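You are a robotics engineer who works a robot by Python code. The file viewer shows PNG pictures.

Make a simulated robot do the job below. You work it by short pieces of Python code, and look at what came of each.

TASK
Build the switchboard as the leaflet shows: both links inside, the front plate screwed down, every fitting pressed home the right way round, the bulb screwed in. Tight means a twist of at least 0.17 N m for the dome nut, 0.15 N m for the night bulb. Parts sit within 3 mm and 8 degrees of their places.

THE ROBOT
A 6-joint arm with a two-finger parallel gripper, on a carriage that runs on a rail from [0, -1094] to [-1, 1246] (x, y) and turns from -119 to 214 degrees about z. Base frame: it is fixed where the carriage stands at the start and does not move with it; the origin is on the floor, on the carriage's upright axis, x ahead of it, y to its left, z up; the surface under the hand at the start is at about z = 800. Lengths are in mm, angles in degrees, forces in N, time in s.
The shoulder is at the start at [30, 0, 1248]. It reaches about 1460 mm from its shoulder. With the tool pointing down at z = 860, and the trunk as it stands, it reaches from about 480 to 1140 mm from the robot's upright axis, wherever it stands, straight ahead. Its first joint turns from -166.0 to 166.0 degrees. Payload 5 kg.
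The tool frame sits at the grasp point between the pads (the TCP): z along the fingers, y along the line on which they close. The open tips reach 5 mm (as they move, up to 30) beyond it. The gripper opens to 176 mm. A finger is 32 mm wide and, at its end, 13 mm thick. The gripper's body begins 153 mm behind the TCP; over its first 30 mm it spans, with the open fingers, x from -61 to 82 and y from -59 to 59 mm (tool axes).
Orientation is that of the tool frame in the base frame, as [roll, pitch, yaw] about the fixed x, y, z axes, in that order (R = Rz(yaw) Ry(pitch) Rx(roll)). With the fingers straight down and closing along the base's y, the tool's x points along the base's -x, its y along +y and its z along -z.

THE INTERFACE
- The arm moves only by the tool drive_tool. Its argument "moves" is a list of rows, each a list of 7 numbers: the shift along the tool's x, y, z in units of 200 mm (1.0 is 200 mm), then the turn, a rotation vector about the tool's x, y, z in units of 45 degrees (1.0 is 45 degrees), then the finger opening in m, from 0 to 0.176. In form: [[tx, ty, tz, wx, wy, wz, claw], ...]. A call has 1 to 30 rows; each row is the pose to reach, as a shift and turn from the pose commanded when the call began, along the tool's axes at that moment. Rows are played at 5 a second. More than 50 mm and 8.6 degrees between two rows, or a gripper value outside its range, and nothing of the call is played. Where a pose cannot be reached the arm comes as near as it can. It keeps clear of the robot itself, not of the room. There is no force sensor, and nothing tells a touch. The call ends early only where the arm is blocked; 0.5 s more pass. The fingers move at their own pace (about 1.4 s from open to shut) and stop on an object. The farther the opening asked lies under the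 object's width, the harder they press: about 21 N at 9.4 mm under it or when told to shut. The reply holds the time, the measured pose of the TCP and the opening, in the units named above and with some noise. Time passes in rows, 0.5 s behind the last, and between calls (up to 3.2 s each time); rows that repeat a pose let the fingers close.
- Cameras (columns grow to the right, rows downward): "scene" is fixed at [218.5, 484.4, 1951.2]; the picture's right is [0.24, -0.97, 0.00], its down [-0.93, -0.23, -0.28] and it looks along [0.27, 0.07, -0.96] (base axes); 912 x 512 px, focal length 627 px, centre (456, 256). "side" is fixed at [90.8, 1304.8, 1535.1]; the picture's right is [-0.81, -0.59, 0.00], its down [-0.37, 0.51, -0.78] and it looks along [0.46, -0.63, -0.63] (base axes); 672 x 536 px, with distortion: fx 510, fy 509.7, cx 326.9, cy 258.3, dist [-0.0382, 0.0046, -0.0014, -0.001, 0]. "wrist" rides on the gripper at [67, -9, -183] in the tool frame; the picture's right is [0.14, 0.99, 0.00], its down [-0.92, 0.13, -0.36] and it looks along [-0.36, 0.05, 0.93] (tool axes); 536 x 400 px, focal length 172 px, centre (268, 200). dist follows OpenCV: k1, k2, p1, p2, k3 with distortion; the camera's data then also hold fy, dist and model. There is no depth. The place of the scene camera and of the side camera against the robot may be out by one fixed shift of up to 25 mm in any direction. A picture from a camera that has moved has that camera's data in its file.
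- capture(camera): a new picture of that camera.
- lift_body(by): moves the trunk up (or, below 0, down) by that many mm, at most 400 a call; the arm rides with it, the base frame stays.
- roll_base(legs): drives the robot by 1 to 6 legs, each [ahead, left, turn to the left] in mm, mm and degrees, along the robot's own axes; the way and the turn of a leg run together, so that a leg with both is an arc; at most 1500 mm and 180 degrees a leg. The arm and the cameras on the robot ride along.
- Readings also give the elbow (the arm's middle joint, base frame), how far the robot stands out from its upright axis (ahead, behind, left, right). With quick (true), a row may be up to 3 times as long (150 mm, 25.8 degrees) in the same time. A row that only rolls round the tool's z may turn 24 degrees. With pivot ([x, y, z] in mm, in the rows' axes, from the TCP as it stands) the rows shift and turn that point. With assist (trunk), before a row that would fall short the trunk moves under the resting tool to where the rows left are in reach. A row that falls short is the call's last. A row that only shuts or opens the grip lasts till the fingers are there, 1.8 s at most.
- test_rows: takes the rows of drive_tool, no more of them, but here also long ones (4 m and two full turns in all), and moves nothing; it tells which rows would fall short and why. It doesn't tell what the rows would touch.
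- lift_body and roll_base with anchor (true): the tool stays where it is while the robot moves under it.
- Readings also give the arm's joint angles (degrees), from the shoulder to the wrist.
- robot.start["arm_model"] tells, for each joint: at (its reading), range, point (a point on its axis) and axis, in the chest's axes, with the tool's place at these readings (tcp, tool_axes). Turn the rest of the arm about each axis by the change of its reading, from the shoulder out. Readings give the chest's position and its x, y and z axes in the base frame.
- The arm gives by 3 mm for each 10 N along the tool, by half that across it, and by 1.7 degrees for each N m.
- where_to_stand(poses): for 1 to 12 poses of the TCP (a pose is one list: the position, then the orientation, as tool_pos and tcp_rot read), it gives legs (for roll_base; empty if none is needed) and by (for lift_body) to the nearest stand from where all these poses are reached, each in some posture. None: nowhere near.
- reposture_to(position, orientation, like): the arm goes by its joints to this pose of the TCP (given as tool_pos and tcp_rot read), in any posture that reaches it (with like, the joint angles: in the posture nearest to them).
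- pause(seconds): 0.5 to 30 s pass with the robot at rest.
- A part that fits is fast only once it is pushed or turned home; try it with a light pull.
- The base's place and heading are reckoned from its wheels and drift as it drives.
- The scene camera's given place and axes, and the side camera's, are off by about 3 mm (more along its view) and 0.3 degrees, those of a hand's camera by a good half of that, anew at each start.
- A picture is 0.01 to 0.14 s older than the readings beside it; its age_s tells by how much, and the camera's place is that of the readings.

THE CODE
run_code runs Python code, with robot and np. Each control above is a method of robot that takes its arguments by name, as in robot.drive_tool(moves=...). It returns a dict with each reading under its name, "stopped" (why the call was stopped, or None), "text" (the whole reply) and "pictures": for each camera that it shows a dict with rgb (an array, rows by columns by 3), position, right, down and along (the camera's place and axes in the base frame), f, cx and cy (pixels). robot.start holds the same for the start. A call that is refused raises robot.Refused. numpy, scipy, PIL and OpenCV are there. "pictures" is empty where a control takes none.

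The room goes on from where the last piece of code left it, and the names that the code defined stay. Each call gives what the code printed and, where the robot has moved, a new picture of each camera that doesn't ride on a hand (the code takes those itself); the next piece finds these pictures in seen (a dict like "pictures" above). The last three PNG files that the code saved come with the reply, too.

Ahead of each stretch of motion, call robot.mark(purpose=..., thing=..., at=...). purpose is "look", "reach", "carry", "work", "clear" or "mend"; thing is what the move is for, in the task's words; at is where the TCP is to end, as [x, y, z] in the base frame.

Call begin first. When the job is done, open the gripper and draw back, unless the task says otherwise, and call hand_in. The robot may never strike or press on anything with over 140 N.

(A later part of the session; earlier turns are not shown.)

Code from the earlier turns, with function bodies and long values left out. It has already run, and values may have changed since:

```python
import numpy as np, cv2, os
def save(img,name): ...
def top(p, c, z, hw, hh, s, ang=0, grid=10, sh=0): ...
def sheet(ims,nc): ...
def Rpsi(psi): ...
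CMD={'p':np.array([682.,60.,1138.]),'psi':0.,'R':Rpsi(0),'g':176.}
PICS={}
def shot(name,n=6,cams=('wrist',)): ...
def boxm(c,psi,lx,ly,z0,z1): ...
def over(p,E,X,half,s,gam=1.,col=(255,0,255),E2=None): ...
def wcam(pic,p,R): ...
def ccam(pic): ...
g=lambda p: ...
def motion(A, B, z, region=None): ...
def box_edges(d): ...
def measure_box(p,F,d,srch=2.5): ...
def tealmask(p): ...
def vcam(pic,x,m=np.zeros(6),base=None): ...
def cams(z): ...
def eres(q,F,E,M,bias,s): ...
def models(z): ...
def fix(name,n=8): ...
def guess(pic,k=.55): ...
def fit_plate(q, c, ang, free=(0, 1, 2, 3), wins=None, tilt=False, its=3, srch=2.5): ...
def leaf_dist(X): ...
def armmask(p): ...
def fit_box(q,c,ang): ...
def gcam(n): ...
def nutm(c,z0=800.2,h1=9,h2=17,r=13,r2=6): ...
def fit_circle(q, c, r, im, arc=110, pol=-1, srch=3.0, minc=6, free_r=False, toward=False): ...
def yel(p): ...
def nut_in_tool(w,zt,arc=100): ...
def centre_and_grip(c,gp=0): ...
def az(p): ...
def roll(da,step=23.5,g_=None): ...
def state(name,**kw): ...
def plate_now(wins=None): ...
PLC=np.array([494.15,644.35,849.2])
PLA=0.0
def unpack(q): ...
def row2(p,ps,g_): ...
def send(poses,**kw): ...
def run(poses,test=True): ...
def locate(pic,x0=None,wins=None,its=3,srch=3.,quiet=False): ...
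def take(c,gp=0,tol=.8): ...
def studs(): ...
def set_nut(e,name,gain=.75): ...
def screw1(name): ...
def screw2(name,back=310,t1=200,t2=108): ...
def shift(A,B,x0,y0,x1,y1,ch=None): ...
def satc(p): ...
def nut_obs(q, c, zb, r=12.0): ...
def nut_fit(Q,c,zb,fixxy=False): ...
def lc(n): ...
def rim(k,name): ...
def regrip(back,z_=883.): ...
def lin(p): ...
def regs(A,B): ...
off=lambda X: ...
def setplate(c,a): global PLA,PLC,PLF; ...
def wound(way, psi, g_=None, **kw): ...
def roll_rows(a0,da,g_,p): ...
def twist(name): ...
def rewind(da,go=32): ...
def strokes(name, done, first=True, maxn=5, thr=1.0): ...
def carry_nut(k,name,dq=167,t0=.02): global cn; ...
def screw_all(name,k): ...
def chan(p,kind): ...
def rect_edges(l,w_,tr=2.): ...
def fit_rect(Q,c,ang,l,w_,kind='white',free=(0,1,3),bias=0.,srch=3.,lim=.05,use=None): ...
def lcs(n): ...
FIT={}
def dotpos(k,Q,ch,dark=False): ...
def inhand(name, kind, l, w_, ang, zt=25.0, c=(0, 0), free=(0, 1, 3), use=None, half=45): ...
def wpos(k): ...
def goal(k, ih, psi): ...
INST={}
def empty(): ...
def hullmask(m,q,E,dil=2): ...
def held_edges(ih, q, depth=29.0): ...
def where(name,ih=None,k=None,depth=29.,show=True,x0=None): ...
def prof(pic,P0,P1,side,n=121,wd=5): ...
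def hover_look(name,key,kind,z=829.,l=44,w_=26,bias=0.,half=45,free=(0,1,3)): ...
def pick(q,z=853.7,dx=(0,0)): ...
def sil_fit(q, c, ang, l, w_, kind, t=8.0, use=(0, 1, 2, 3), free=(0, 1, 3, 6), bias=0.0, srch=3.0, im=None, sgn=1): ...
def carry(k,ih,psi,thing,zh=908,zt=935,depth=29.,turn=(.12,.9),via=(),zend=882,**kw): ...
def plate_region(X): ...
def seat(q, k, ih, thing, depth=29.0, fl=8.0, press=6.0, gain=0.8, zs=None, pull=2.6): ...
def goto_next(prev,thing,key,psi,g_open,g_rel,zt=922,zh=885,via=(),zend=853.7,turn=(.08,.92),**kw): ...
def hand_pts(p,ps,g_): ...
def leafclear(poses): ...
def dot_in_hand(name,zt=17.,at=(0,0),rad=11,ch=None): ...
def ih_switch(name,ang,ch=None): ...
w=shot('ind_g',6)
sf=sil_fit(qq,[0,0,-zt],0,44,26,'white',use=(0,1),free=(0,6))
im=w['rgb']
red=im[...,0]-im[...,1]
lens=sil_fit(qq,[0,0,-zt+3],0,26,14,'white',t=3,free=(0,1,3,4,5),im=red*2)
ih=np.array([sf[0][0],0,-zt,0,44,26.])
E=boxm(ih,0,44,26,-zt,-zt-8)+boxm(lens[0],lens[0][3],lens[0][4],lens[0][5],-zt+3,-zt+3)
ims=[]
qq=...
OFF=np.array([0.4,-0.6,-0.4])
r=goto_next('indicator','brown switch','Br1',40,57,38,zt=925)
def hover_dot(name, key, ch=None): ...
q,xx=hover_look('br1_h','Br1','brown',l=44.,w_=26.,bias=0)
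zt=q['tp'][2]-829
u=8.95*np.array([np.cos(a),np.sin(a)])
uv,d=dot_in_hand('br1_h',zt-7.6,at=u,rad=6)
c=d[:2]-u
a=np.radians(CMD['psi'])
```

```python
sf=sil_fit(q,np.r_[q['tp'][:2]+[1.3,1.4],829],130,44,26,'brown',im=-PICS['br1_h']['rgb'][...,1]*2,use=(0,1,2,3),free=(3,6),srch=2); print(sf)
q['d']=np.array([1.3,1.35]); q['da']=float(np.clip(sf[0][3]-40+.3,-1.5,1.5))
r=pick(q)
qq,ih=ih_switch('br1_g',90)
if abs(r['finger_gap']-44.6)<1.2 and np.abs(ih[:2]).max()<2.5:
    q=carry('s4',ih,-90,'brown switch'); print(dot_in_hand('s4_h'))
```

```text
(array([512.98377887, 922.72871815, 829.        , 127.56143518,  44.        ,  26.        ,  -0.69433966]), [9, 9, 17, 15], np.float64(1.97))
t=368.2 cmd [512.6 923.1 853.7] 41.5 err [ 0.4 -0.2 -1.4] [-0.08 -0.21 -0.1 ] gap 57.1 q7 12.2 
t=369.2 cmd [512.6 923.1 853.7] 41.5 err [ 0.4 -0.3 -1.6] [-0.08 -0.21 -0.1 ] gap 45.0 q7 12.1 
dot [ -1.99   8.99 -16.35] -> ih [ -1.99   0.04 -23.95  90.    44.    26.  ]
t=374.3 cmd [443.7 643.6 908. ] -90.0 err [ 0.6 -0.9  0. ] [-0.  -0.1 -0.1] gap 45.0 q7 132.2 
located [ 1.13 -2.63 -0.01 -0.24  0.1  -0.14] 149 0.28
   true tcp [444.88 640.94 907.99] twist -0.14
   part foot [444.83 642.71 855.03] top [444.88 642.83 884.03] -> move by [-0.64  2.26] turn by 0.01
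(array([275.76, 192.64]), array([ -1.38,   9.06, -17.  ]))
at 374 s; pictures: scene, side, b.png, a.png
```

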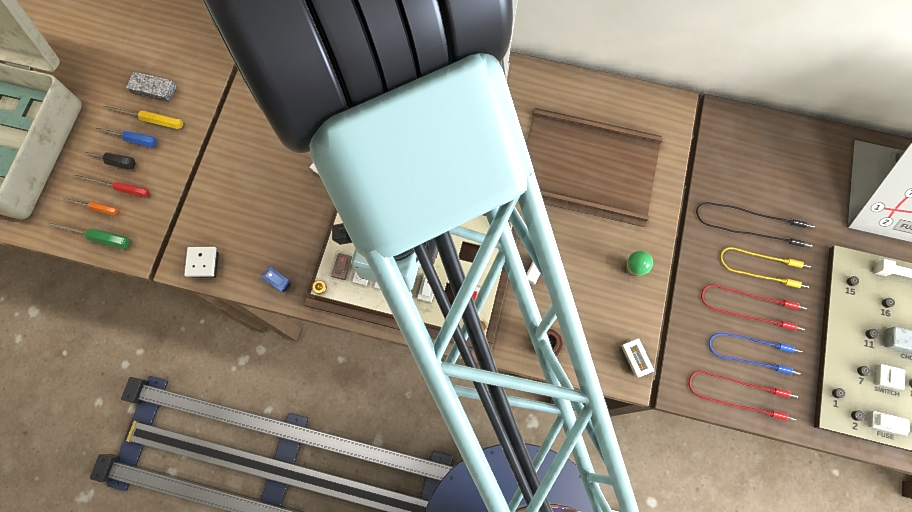

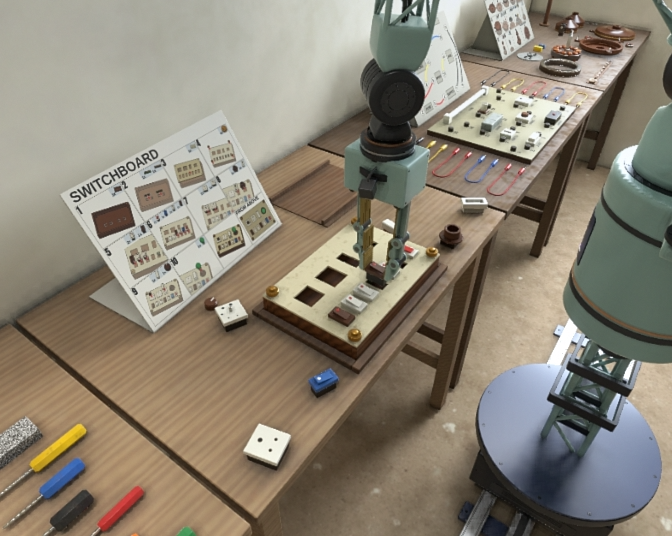

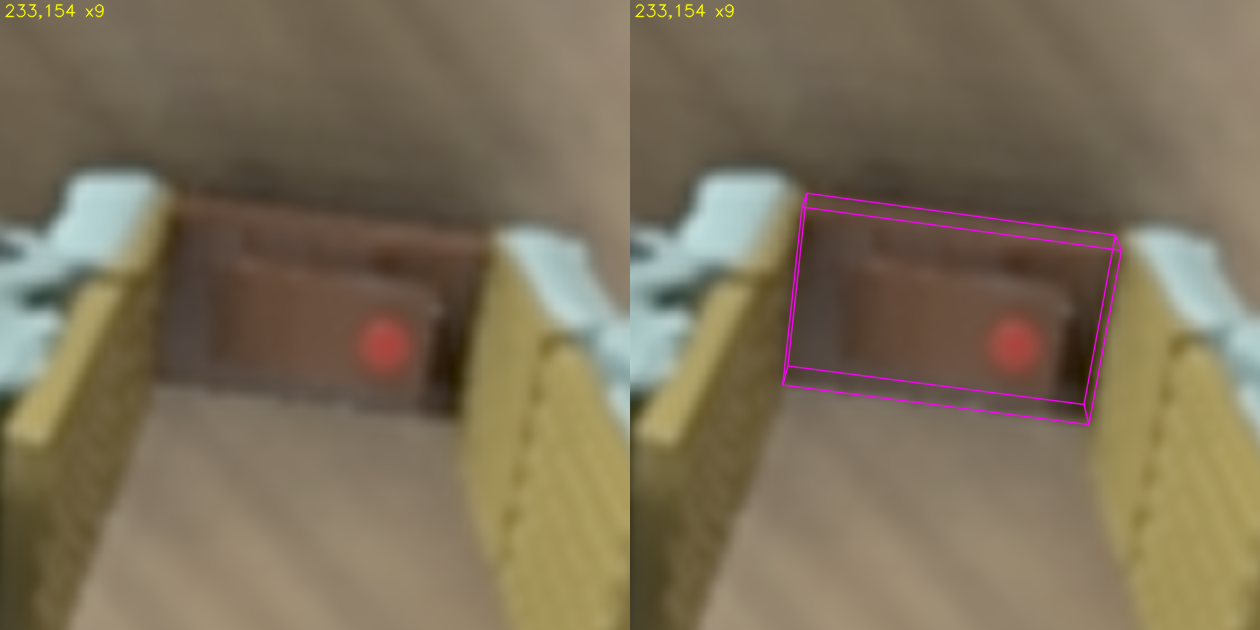

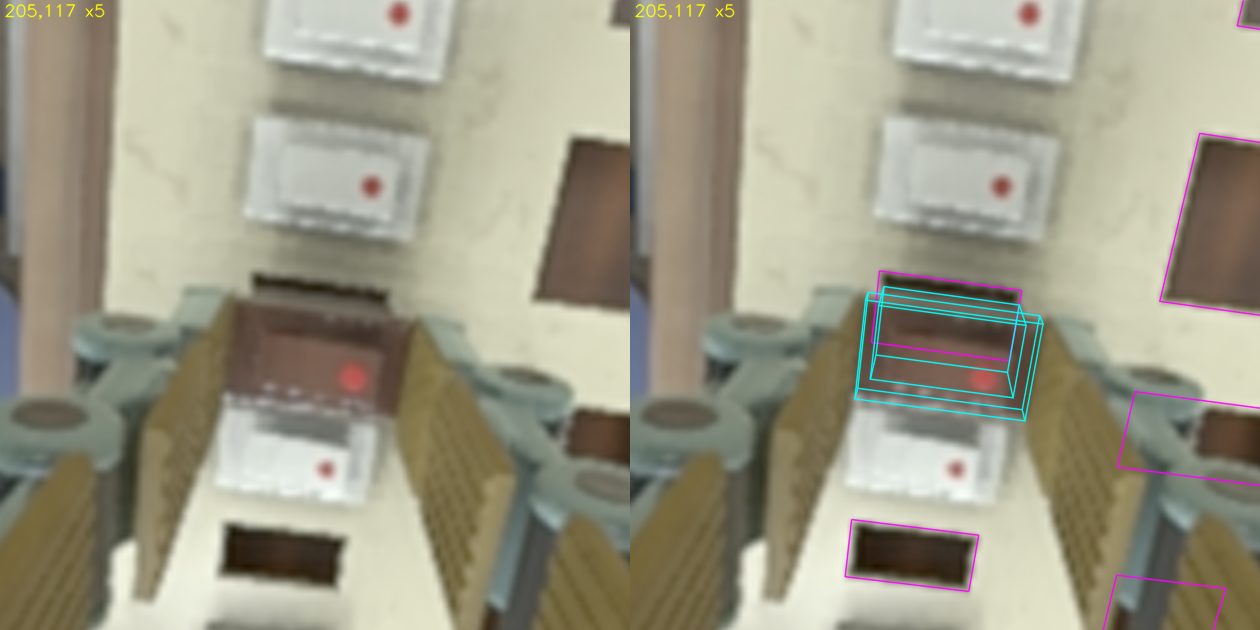

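```python
for nm in('br1_g','s4_h'):
    qq=wcam(PICS[nm],np.zeros(3),Rpsi(0)); print(nm,dot_in_hand(nm,16.35,at=(-2,9),rad=5))
    pr=prof(qq,[-28,0,-23.95],[18,0,-23.95],[0,1,0],93,wd=10)
    print('  '.join('%.1f:%d,%d'%(-28+i*.5,pr[i,0],pr[i,1]) for i in list(range(0,36))+list(range(68,93))))
E=boxm(wpos('s4'),PLA,40.6,21.2,849.2,849.2)
X=wpos('s4')+[0,0,10]
save(np.hstack([over(q,[],X,28,11,.6),over(q,E,X,28,11,.6,E2=held_edges(ih,q))]),'a.png')
sd=fix('side',8)
save(np.hstack([over(sd,[],wpos('s4')+[0,0,15],26,12,.7),over(sd,E,wpos('s4')+[0,0,15],26,12,.7,E2=held_edges(ih,q))]),'b.png')
```

```text
br1_g (array([275.8 , 192.33]), array([ -1.99,   8.99, -16.35]))
-28.0:64,54  -27.5:63,53  -27.0:62,52  -26.5:61,52  -26.0:61,52  -25.5:61,52  -25.0:60,51  -24.5:60,51  -24.0:59,50  -23.5:57,49  -23.0:55,47  -22.5:52,44  -22.0:50,42  -21.5:48,41  -21.0:47,40  -20.5:47,39  -20.0:46,39  -19.5:44,37  -19.0:43,35  -18.5:42,34  -18.0:43,34  -17.5:47,36  -17.0:54,40  -16.5:61,45  -16.0:67,49  -15.5:70,50  -15.0:70,50  -14.5:69,48  -14.0:66,46  -13.5:64,43  -13.0:61,41  -12.5:58,39  -12.0:55,37  -11.5:53,36  -11.0:52,34  -10.5:52,35  6.0:68,47  6.5:67,48  7.0:65,49  7.5:64,49  8.0:63,49  8.5:61,49  9.0:61,50  9.5:62,51  10.0:65,54  10.5:70,59  11.0:76,66  11.5:82,72  12.0:87,75  12.5:89,77  13.0:90,78  13.5:91,79  14.0:92,80  14.5:93,80  15.0:94,81  15.5:96,82  16.0:97,83  16.5:98,84  17.0:99,85  17.5:99,85  18.0:100,86
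s4_h (array([275.76, 192.64]), array([ -1.59,   9.  , -16.35]))
-28.0:94,93  -27.5:93,92  -27.0:93,92  -26.5:93,93  -26.0:95,95  -25.5:98,97  -25.0:100,100  -24.5:101,101  -24.0:100,99  -23.5:94,93  -23.0:83,82  -22.5:68,66  -22.0:51,48  -21.5:35,31  -21.0:25,21  -20.5:23,18  -20.0:27,23  -19.5:36,32  -19.0:46,42  -18.5:54,51  -18.0:61,57  -17.5:66,62  -17.0:72,66  -16.5:77,70  -16.0:79,72  -15.5:77,69  -15.0:73,63  -14.5:66,56  -14.0:61,50  -13.5:56,45  -13.0:52,41  -12.5:49,38  -12.0:47,36  -11.5:45,34  -11.0:44,33  -10.5:43,31  6.0:95,73  6.5:97,77  7.0:97,78  7.5:93,77  8.0:89,74  8.5:87,73  9.0:90,78  9.5:98,88  10.0:109,100  10.5:117,110  11.0:118,112  11.5:112,108  12.0:103,100  12.5:95,93  13.0:89,89  13.5:86,87  14.0:85,87  14.5:85,88  15.0:86,88  15.5:85,88  16.0:84,87  16.5:83,86  17.0:82,86  17.5:83,87  18.0:88,92
at 374 s; pictures: a.png, b.png
```

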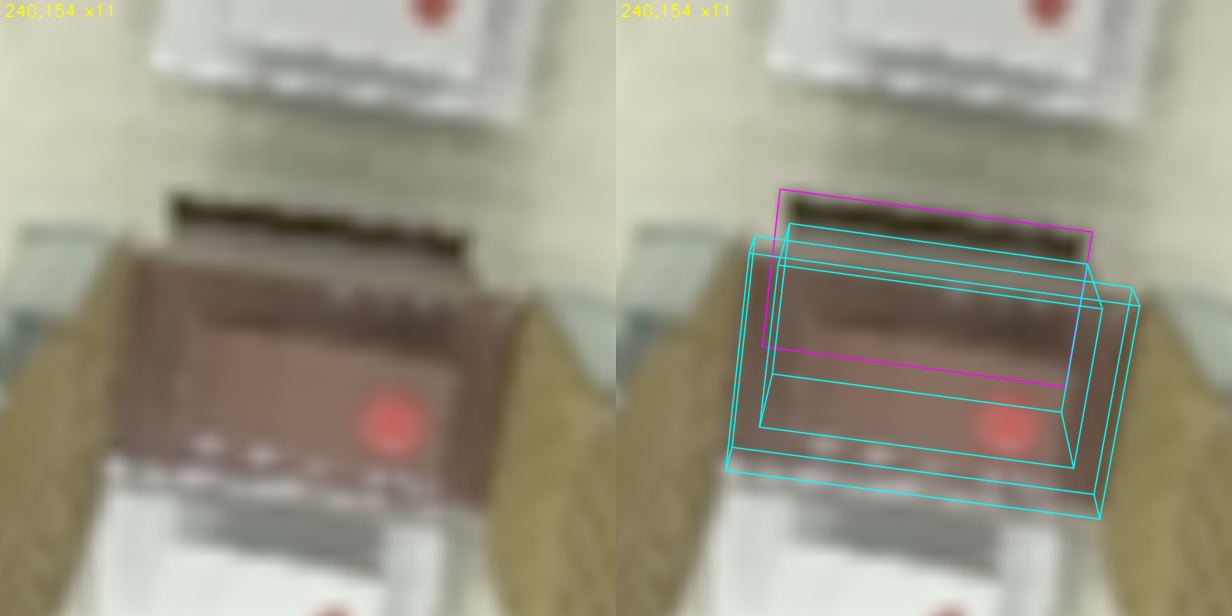

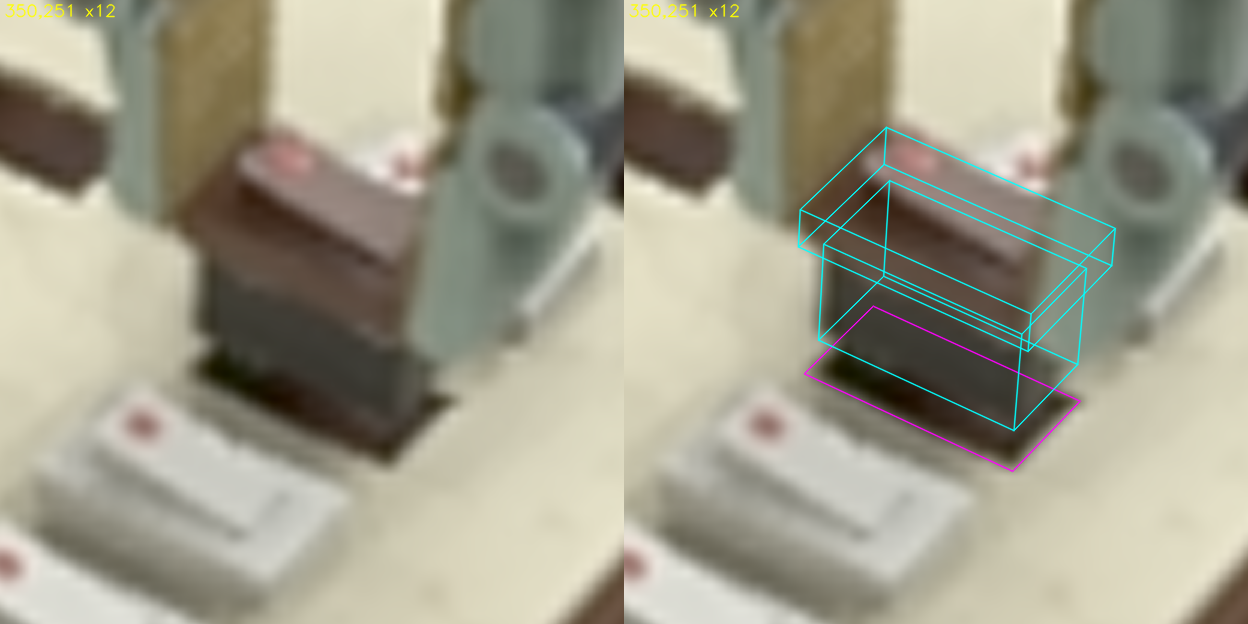

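```python
q=seat(q,'s4',ih,'brown switch',gain=.85); print([dot_in_hand(n_) for n_ in('s4_p','s4_t') if n_ in PICS])
```

```text
t=375.5 cmd [443.2 645.5 895.9] -90.0 err [ 1.2 -1.7  0.5] [-0.  -0.1 -0.1] gap 45.0 q7 132.6 
t=376.6 cmd [443.2 645.5 875.4] -90.0 err [ 0.9 -0.6  5.8] [-0.1  0.  -0.2] gap 45.0 q7 132.4 
located [ 0.67 -2.48  5.64 -0.08  0.13 -0.21] 167 0.33
   true tcp [443.86 643.01 881.  ] twist -0.21
   part foot [443.79 644.93 828.04] top [443.86 644.96 857.04] -> move by [0.39 0.04] turn by 0.08
t=377.3 cmd [443.2 645.5 883.8] -90.0 err [ 0.8  0.3 -1.9] [-0.1  0.  -0.2] gap 45.0 q7 134.3 
located [ 0.72 -2.48 -2.75 -0.09  0.1  -0.23] 169 0.34
   true tcp [443.92 643.01 881.06] twist -0.23
   part foot [443.87 644.92 828.1 ] top [443.92 644.96 857.1 ] -> move by [0.31 0.04] turn by 0.1
pull: hand moved (array([-0.04,  0.02,  0.01, -0.02, -0.08, -0.04]), 111, np.float64(0.54))
[(array([275.78, 192.69]), array([ -1.31,   9.1 , -17.  ])), (array([275.8 , 192.66]), array([ -1.36,   9.12, -17.  ]))]
at 377 s; pictures: scene, side, a.png
```

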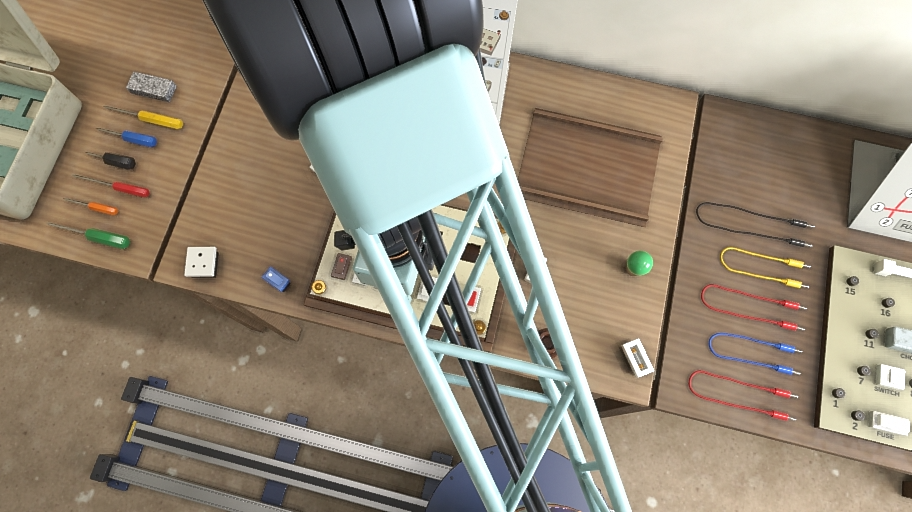

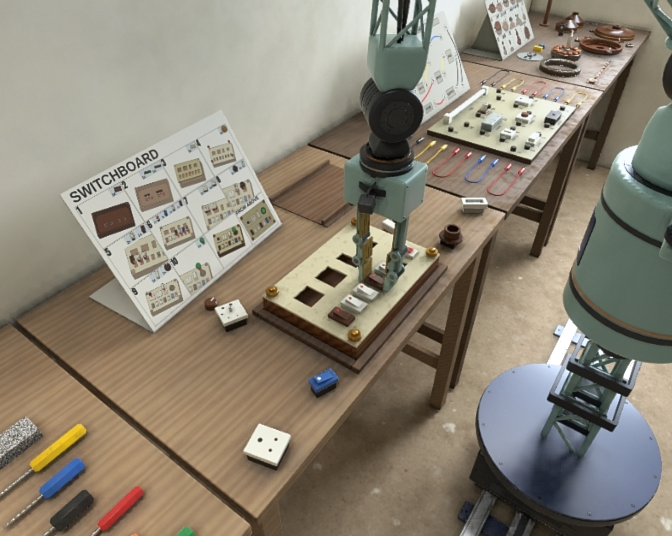

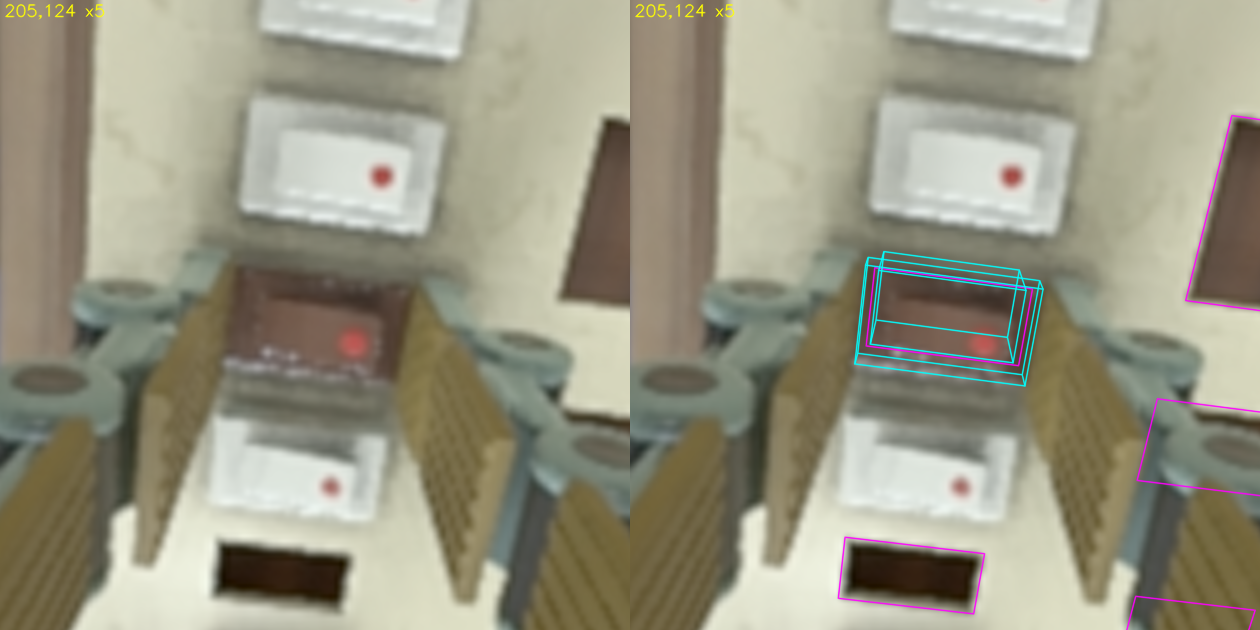

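```python
INST['s4']=(44,26,16)
OFF=np.array([0.8,-1.1,-0.4])
r=goto_next('brown switch','blue switch','BLU',-20.3,57,57,zt=925)
q,xx=hover_look('blu_h','BLU','blue',l=44.4,w_=26.2,bias=0.3)
chW=lambda im: im[...,0]
zt=q['tp'][2]-829; a=np.radians(xx[3]-CMD['psi']); u=8.95*np.array([np.cos(a),np.sin(a)]); uv,d=dot_in_hand('blu_h',zt-7.6,at=u,rad=5,ch=chW); c=d[:2]-u
a=np.radians(CMD['psi']); print('by the dot',c.round(2),'world',(np.array([[np.cos(a),-np.sin(a)],[np.sin(a),np.cos(a)]])@c).round(2))
```

```text
t=378.0 cmd [443.2 645.5 883.8] -90.0 err [ 0.6  0.8 -0. ] [-0.1  0.  -0.2] gap 57.4 q7 133.8 
t=381.3 cmd [398.2 883.6 885. ] -20.3 err [1.  0.7 1.3] [-0.09  0.03 -0.1 ] gap 57.4 q7 78.9 
BLU wrist fit [398.07 883.49 829.    69.67  44.4   26.2 ] 41 0.39  rel. to tcp [-1.07  0.05] dpsi 0.03
by the dot [-0.25  0.11] world [-0.2   0.19]
at 381 s; pictures: scene, side, a.png
```

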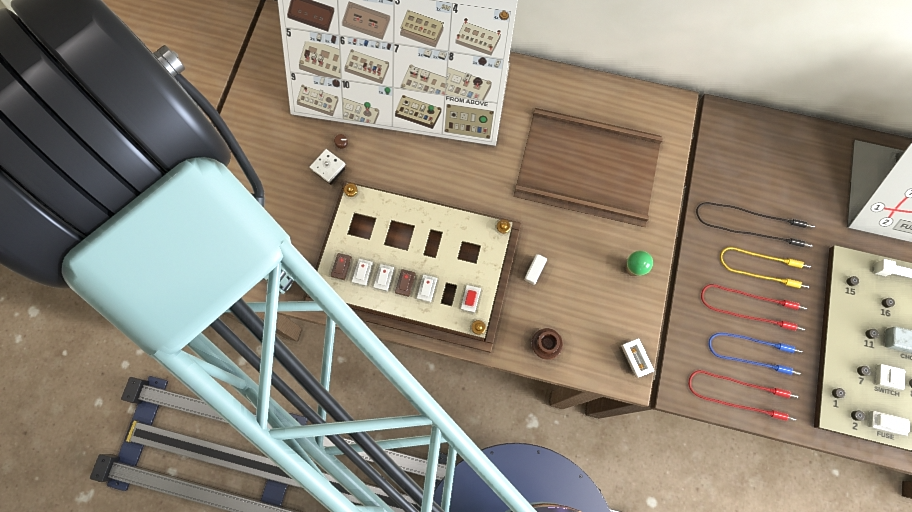

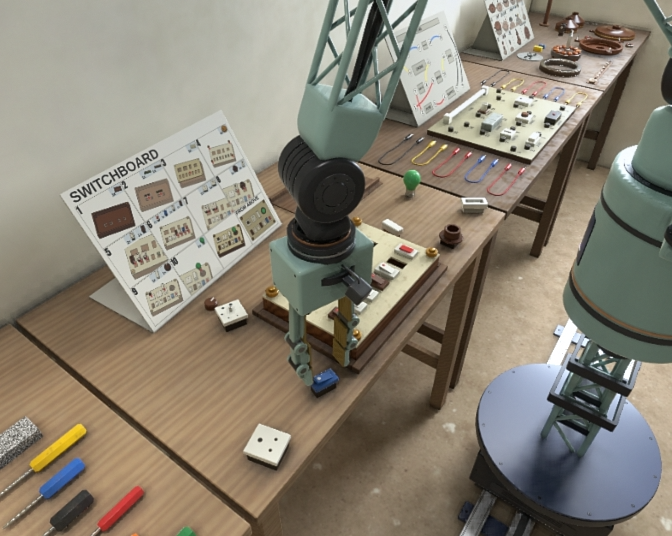

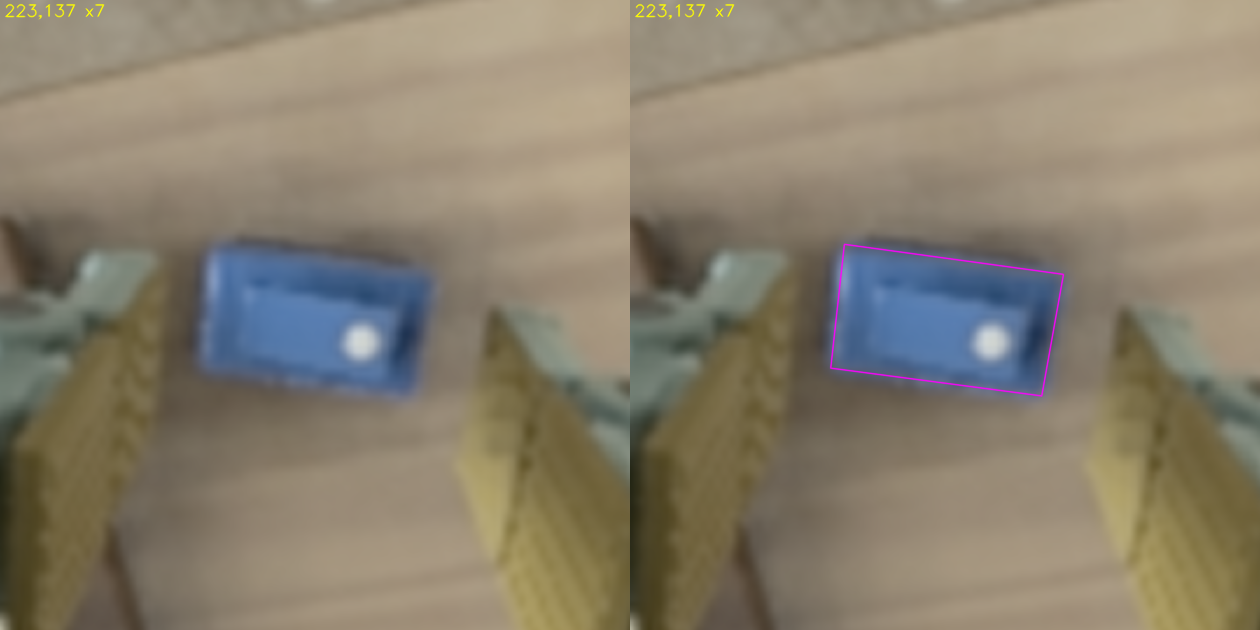

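```python
print(plate_now(['reg','soc','fus','hol']))
q['d']=np.array([-.5,.1])
r=pick(q)
qq,ih=ih_switch('blu_g',90,ch=chW)
print(sil_fit(qq,ih[:3],90,44,26,'blue',use=(2,3),free=(0,3,6)))
OFF=np.array([0.8,-2.2,-0.3])
if abs(r['finger_gap']-44.6)<1.2 and np.abs(ih[:2]).max()<2.5:
    q=carry('s6',ih,-90,'blue switch'); print(dot_in_hand('s6_h',at=(0,9),rad=5,ch=chW))
```

```text
scene [494.24 645.81 849.2   -0.04] 146 0.35
side [493.37 646.63 849.2   -0.02] 49 0.36
[array([494.24480215, 645.80684727, 849.2       ,  -0.03900154,   0.        ,   0.        ]), array([493.37095788, 646.62637202, 849.2       ,  -0.02474581,   0.        ,   0.        ])]
t=382.6 cmd [397.7 883.7 853.7] -20.3 err [ 2.  -0.3 -0.4] [ 0.   -0.   -0.33] gap 57.4 q7 78.8 
t=383.7 cmd [397.7 883.7 853.7] -20.3 err [ 2.  -0.3 -0.4] [ 0.   -0.   -0.33] gap 45.1 q7 78.8 
dot [ -0.24   9.02 -16.95] -> ih [ -0.24   0.07 -24.55  90.    44.    26.  ]
(array([ -0.02625405,   0.07      , -24.55      ,  89.94436802,  44.        ,  26.        ,  -0.22502046]), [19, 20], np.float64(0.35))
t=387.1 cmd [443.1 566.9 908. ] -90.0 err [-0.3 -1.5 -1.3] [-0.1  0.1 -0.1] gap 45.1 q7 122.8 
located [ 0.05 -3.01 -1.78 -0.14  0.19 -0.2 ] 173 0.29
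   true tcp [443.18 563.91 906.22] twist -0.2
   part foot [443.08 564.02 852.67] top [443.17 564.09 881.67] -> move by [0.92 0.95] turn by 0.07
(array([275.48, 193.79]), array([  0.15,   8.95, -17.  ]))
at 387 s; pictures: scene, side, b.png, a.png
```

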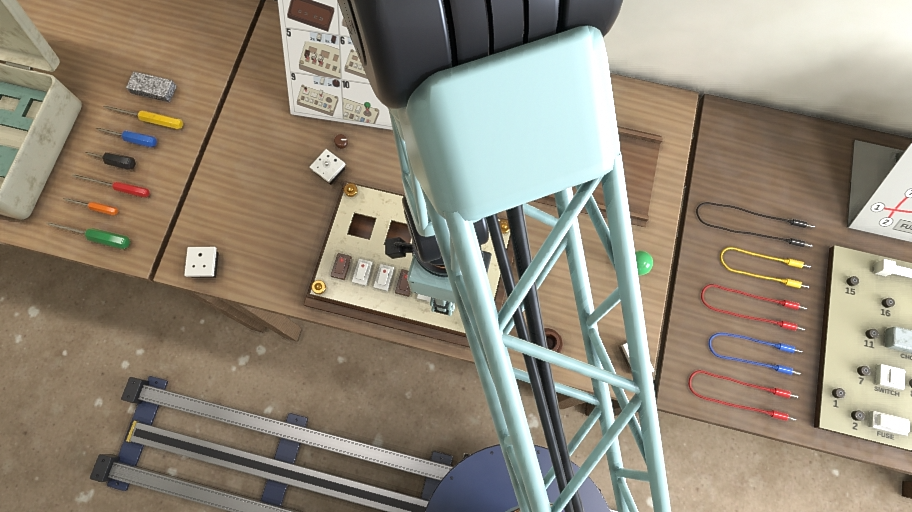

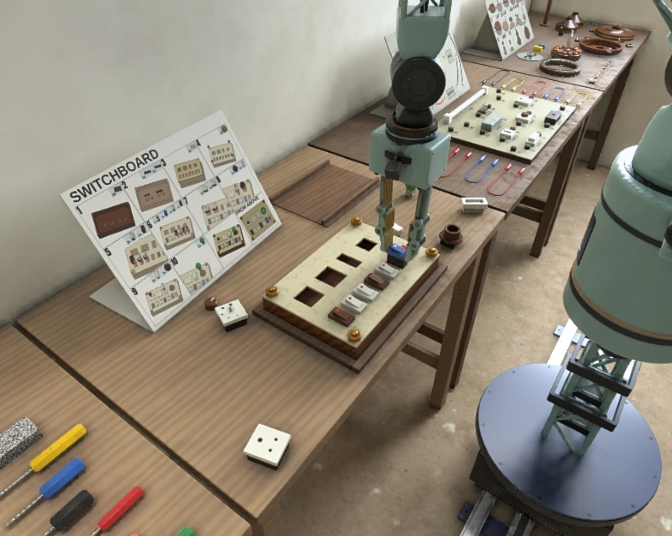

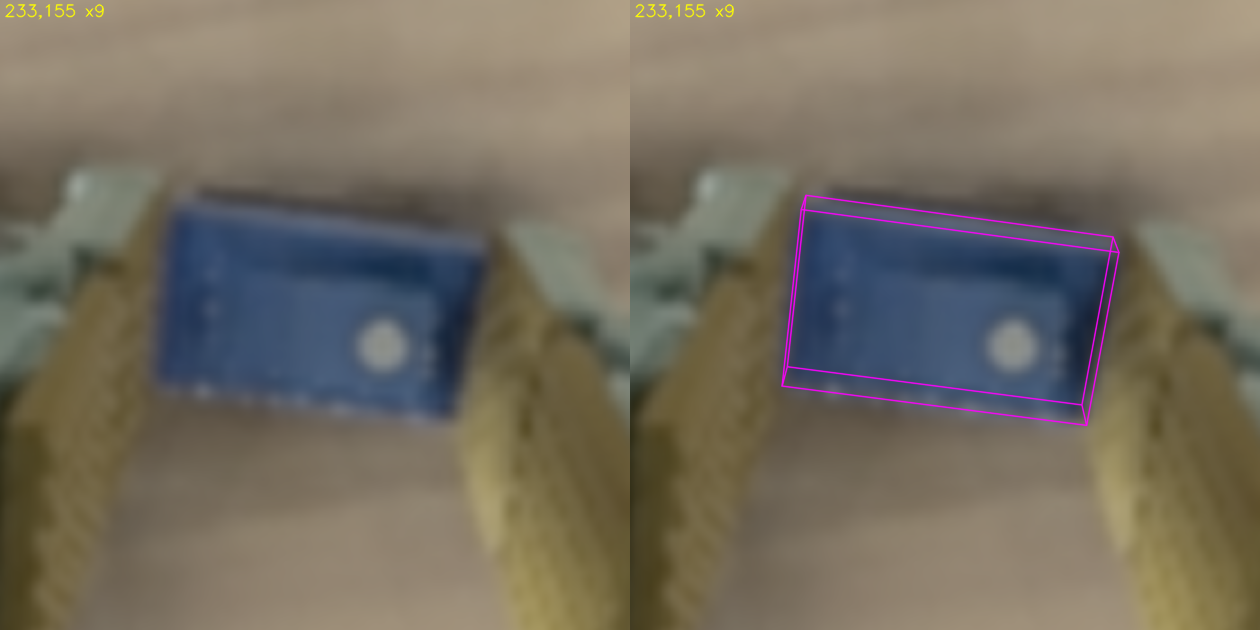

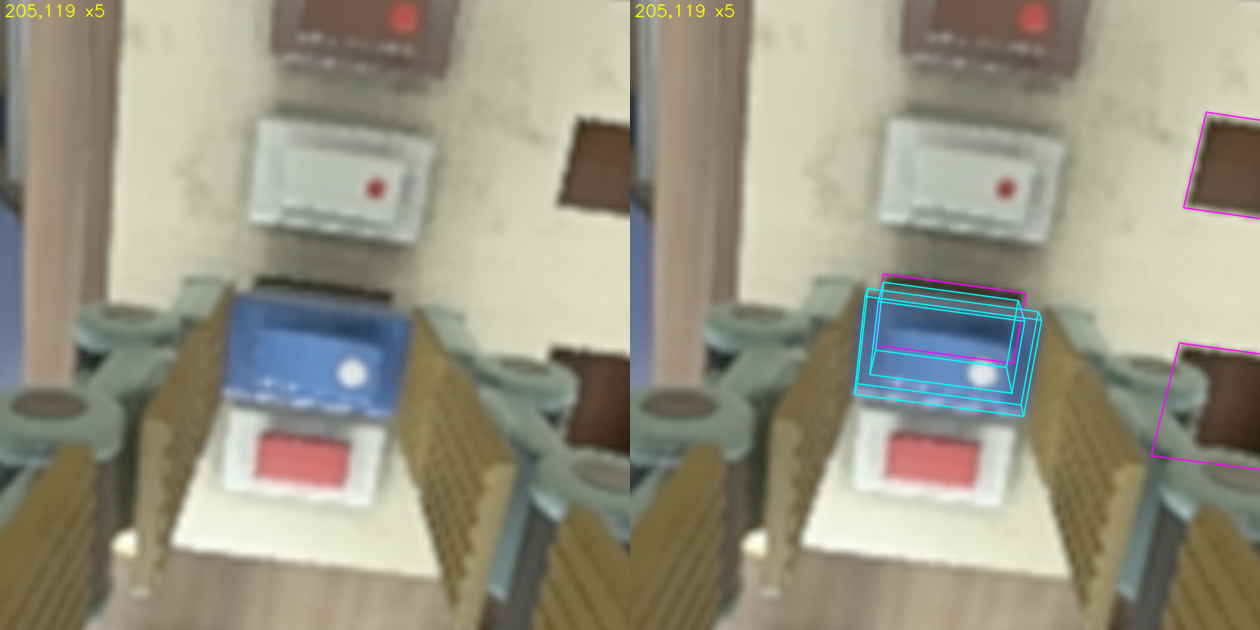

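```python
q['err']=q['err']+[0,.2]
q=seat(q,'s6',ih,'blue switch',gain=.8); print([dot_in_hand(n_,at=(0,9),rad=5,ch=chW) for n_ in('s6_p','s6_t') if n_ in PICS])
# the regulator and the socket as seen so far
ims=[]
for nm,key in(('ind_h','REG'),('br2_h','REG'),('w1_h','SOC'),('w2_h','SOC')):
    qq=gcam(nm); ims.append(top(g(qq) if isinstance(g(qq),dict) else qq,FIT[key],829,40,40,4.5))
save(sheet(ims,4),'b.png')
```

```text
t=388.4 cmd [443.9 567.8 897.3] -90.0 err [-0.7 -1.2 -0.1] [ 0.   0.  -0.1] gap 45.1 q7 124.1 
t=389.6 cmd [443.9 567.8 876.8] -90.0 err [ 0.8 -0.6  5.6] [-0.1  0.  -0.1] gap 45.1 q7 122.7 
located [ 0.38 -2.76  5.36 -0.17  0.1  -0.21] 184 0.3
   true tcp [444.25 565.08 882.15] twist -0.21
   part foot [444.22 565.16 828.6 ] top [444.27 565.24 857.6 ] -> move by [-0.23 -0.19] turn by 0.08
t=390.2 cmd [443.9 567.8 885.8] -90.0 err [ 0.8 -0.6 -3.3] [-0.1  0.  -0.1] gap 45.1 q7 123.0 
located [ 0.41 -2.83 -3.6  -0.09  0.13 -0.19] 183 0.32
   true tcp [444.27 565.01 882.19] twist -0.19
   part foot [444.22 565.17 828.64] top [444.29 565.21 857.64] -> move by [-0.22 -0.2 ] turn by 0.05
pull: hand moved (array([ 0.02, -0.06, -0.  ,  0.07,  0.01,  0.02]), 150, np.float64(0.27))
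[(array([275.46, 193.95]), array([  0.35,   8.97, -17.  ])), (array([275.48, 193.95]), array([  0.35,   8.99, -17.  ]))]
at 390 s; pictures: scene, side, a.png, b.png
```

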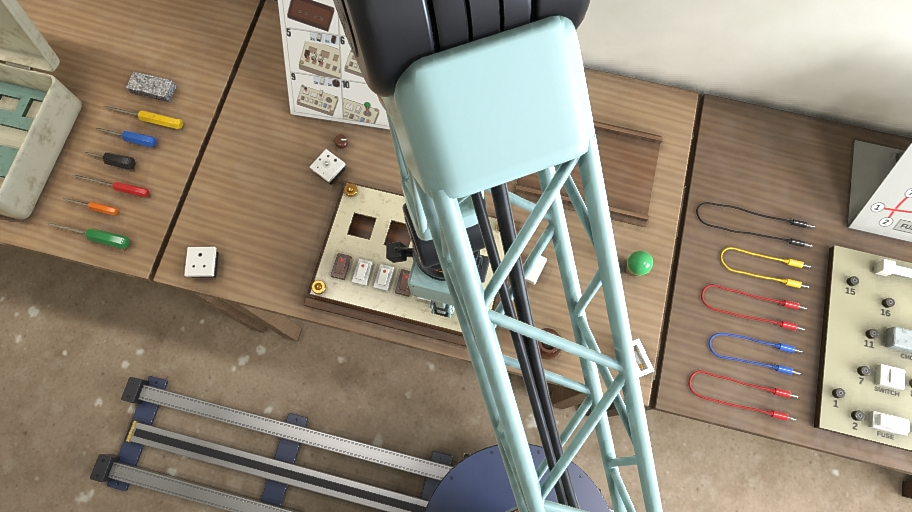

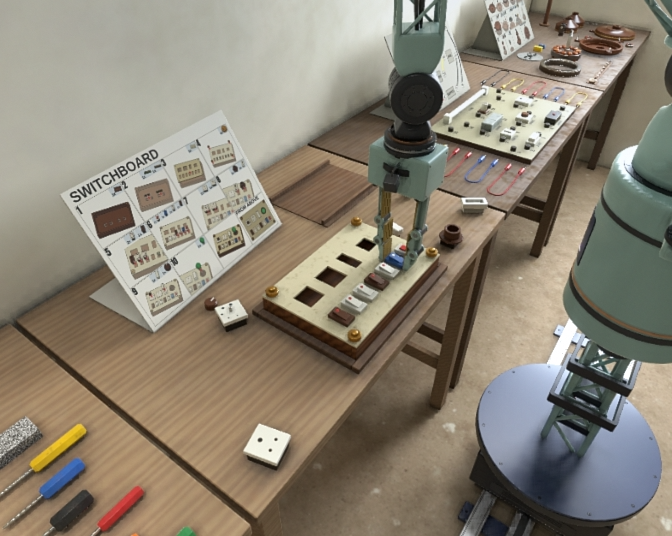

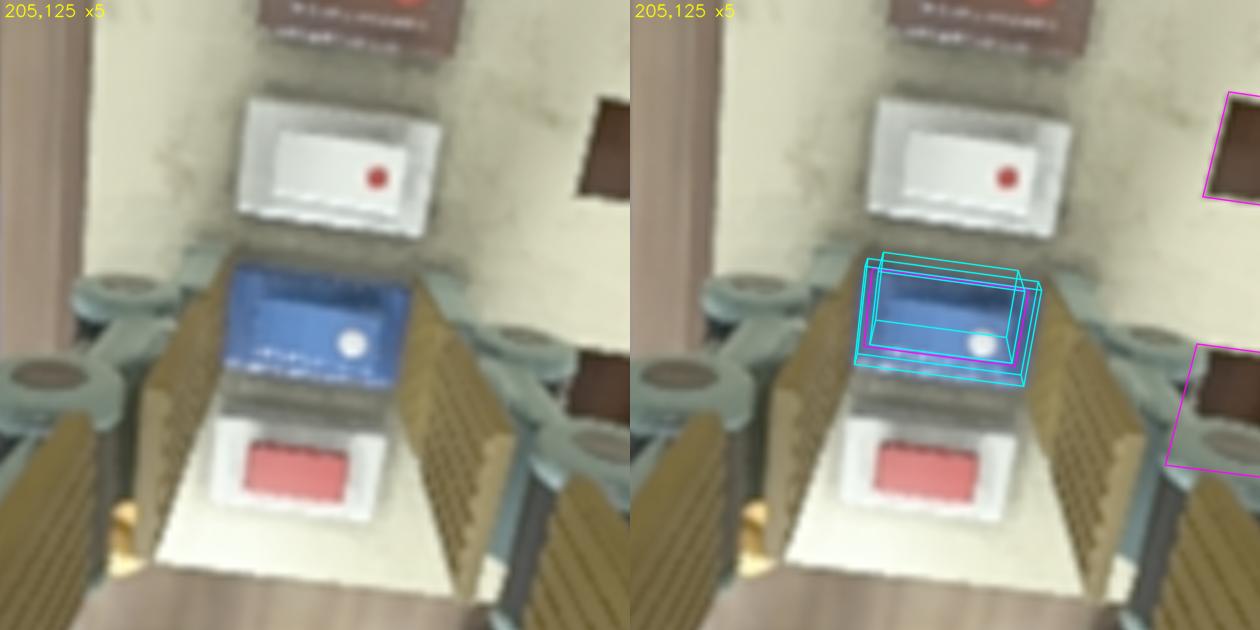

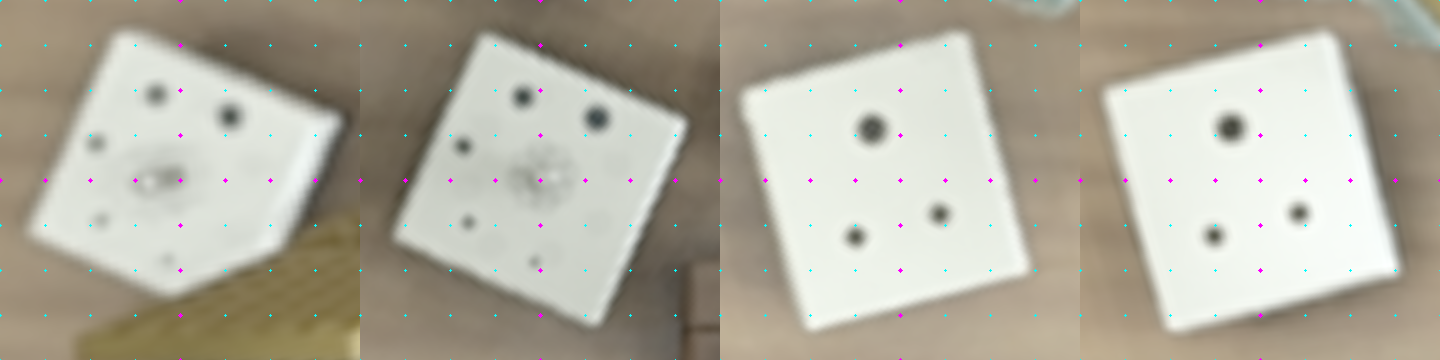

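```python
INST['s6']=(44,26,16)
sd=fix('side',8); qq=gcam('ind_h'); q2=gcam('br2_h')
E=boxm(PLC+[0,1,0],0,220+32,320+32,800.2,812)
X=np.array([612,815,812.])
save(np.vstack([np.hstack([over(c_,[],X,26,8,.6) for c_ in(sd,qq,q2)]),np.hstack([over(c_,E,X,26,8,.6) for c_ in(sd,qq,q2)])]),'a.png')
```

```text
at 390 s; pictures: a.png
```

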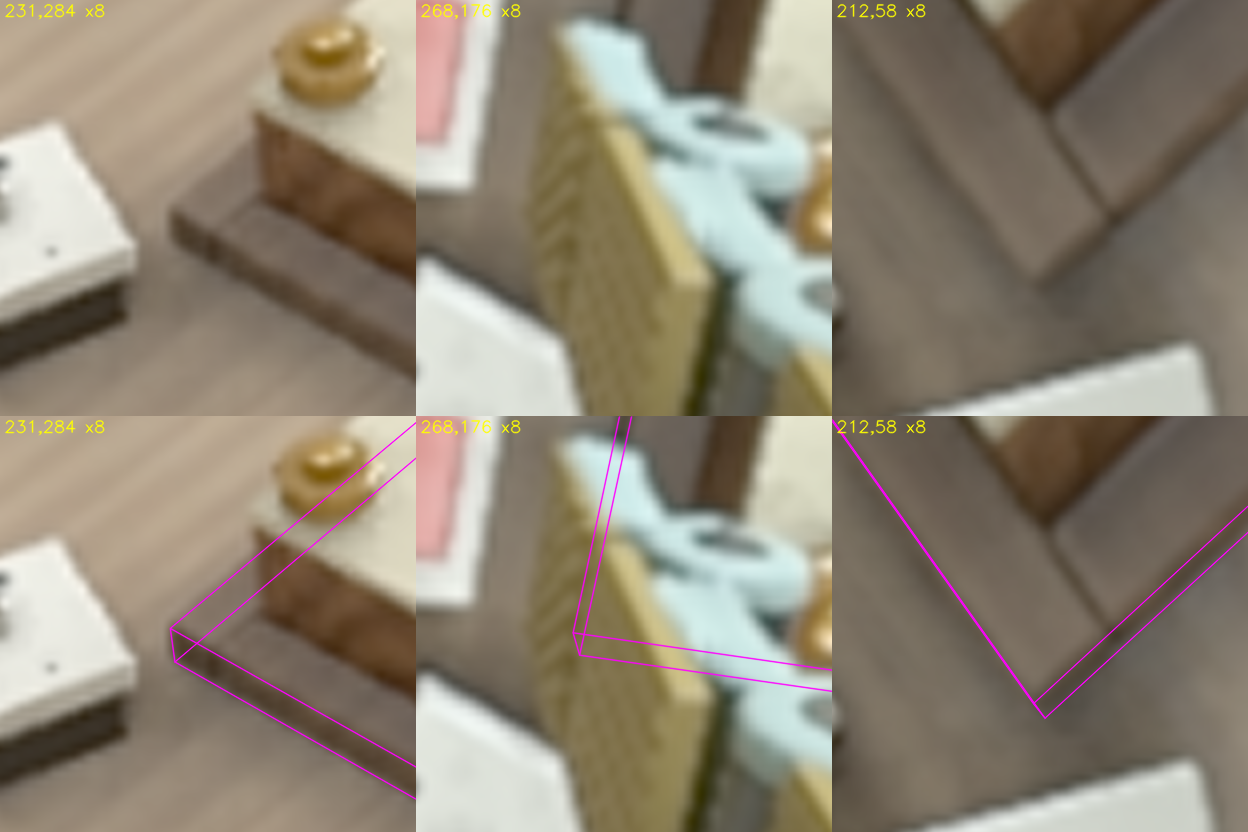

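```python
OFF=np.array([1.0,-0.8,-0.4])
r=goto_next('blue switch','regulator','REG',-23.5,62,57,zt=925)
q,xx=hover_look('reg_h','REG','white',l=49,w_=49,bias=0.5,half=52)
print(sil_fit(q,xx[:3],xx[3],49,49,'white',free=(0,1,3,4,5),bias=.5))
```

```text
t=391.0 cmd [443.9 567.8 885.8] -90.0 err [ 0.8 -1.4 -0.5] [-0.1  0.  -0.1] gap 56.8 q7 122.4 
t=394.4 cmd [637.2 859.8 885. ] -23.5 err [ 2.2 -0.8  0. ] [-0.26 -0.1  -0.1 ] gap 61.7 q7 67.6 
REG wrist fit [638.65 859.71 829.    66.27  49.    49.  ] 63 0.49  rel. to tcp [-0.27  0.75] dpsi -0.18
(array([639.58223972, 859.37094834, 829.        ,  66.3222989 ,  48.42829267,  47.04950265,   0.5       ]), [18, 18, 19, 20], np.float64(0.26))
at 394 s; pictures: scene, side, a.png
```

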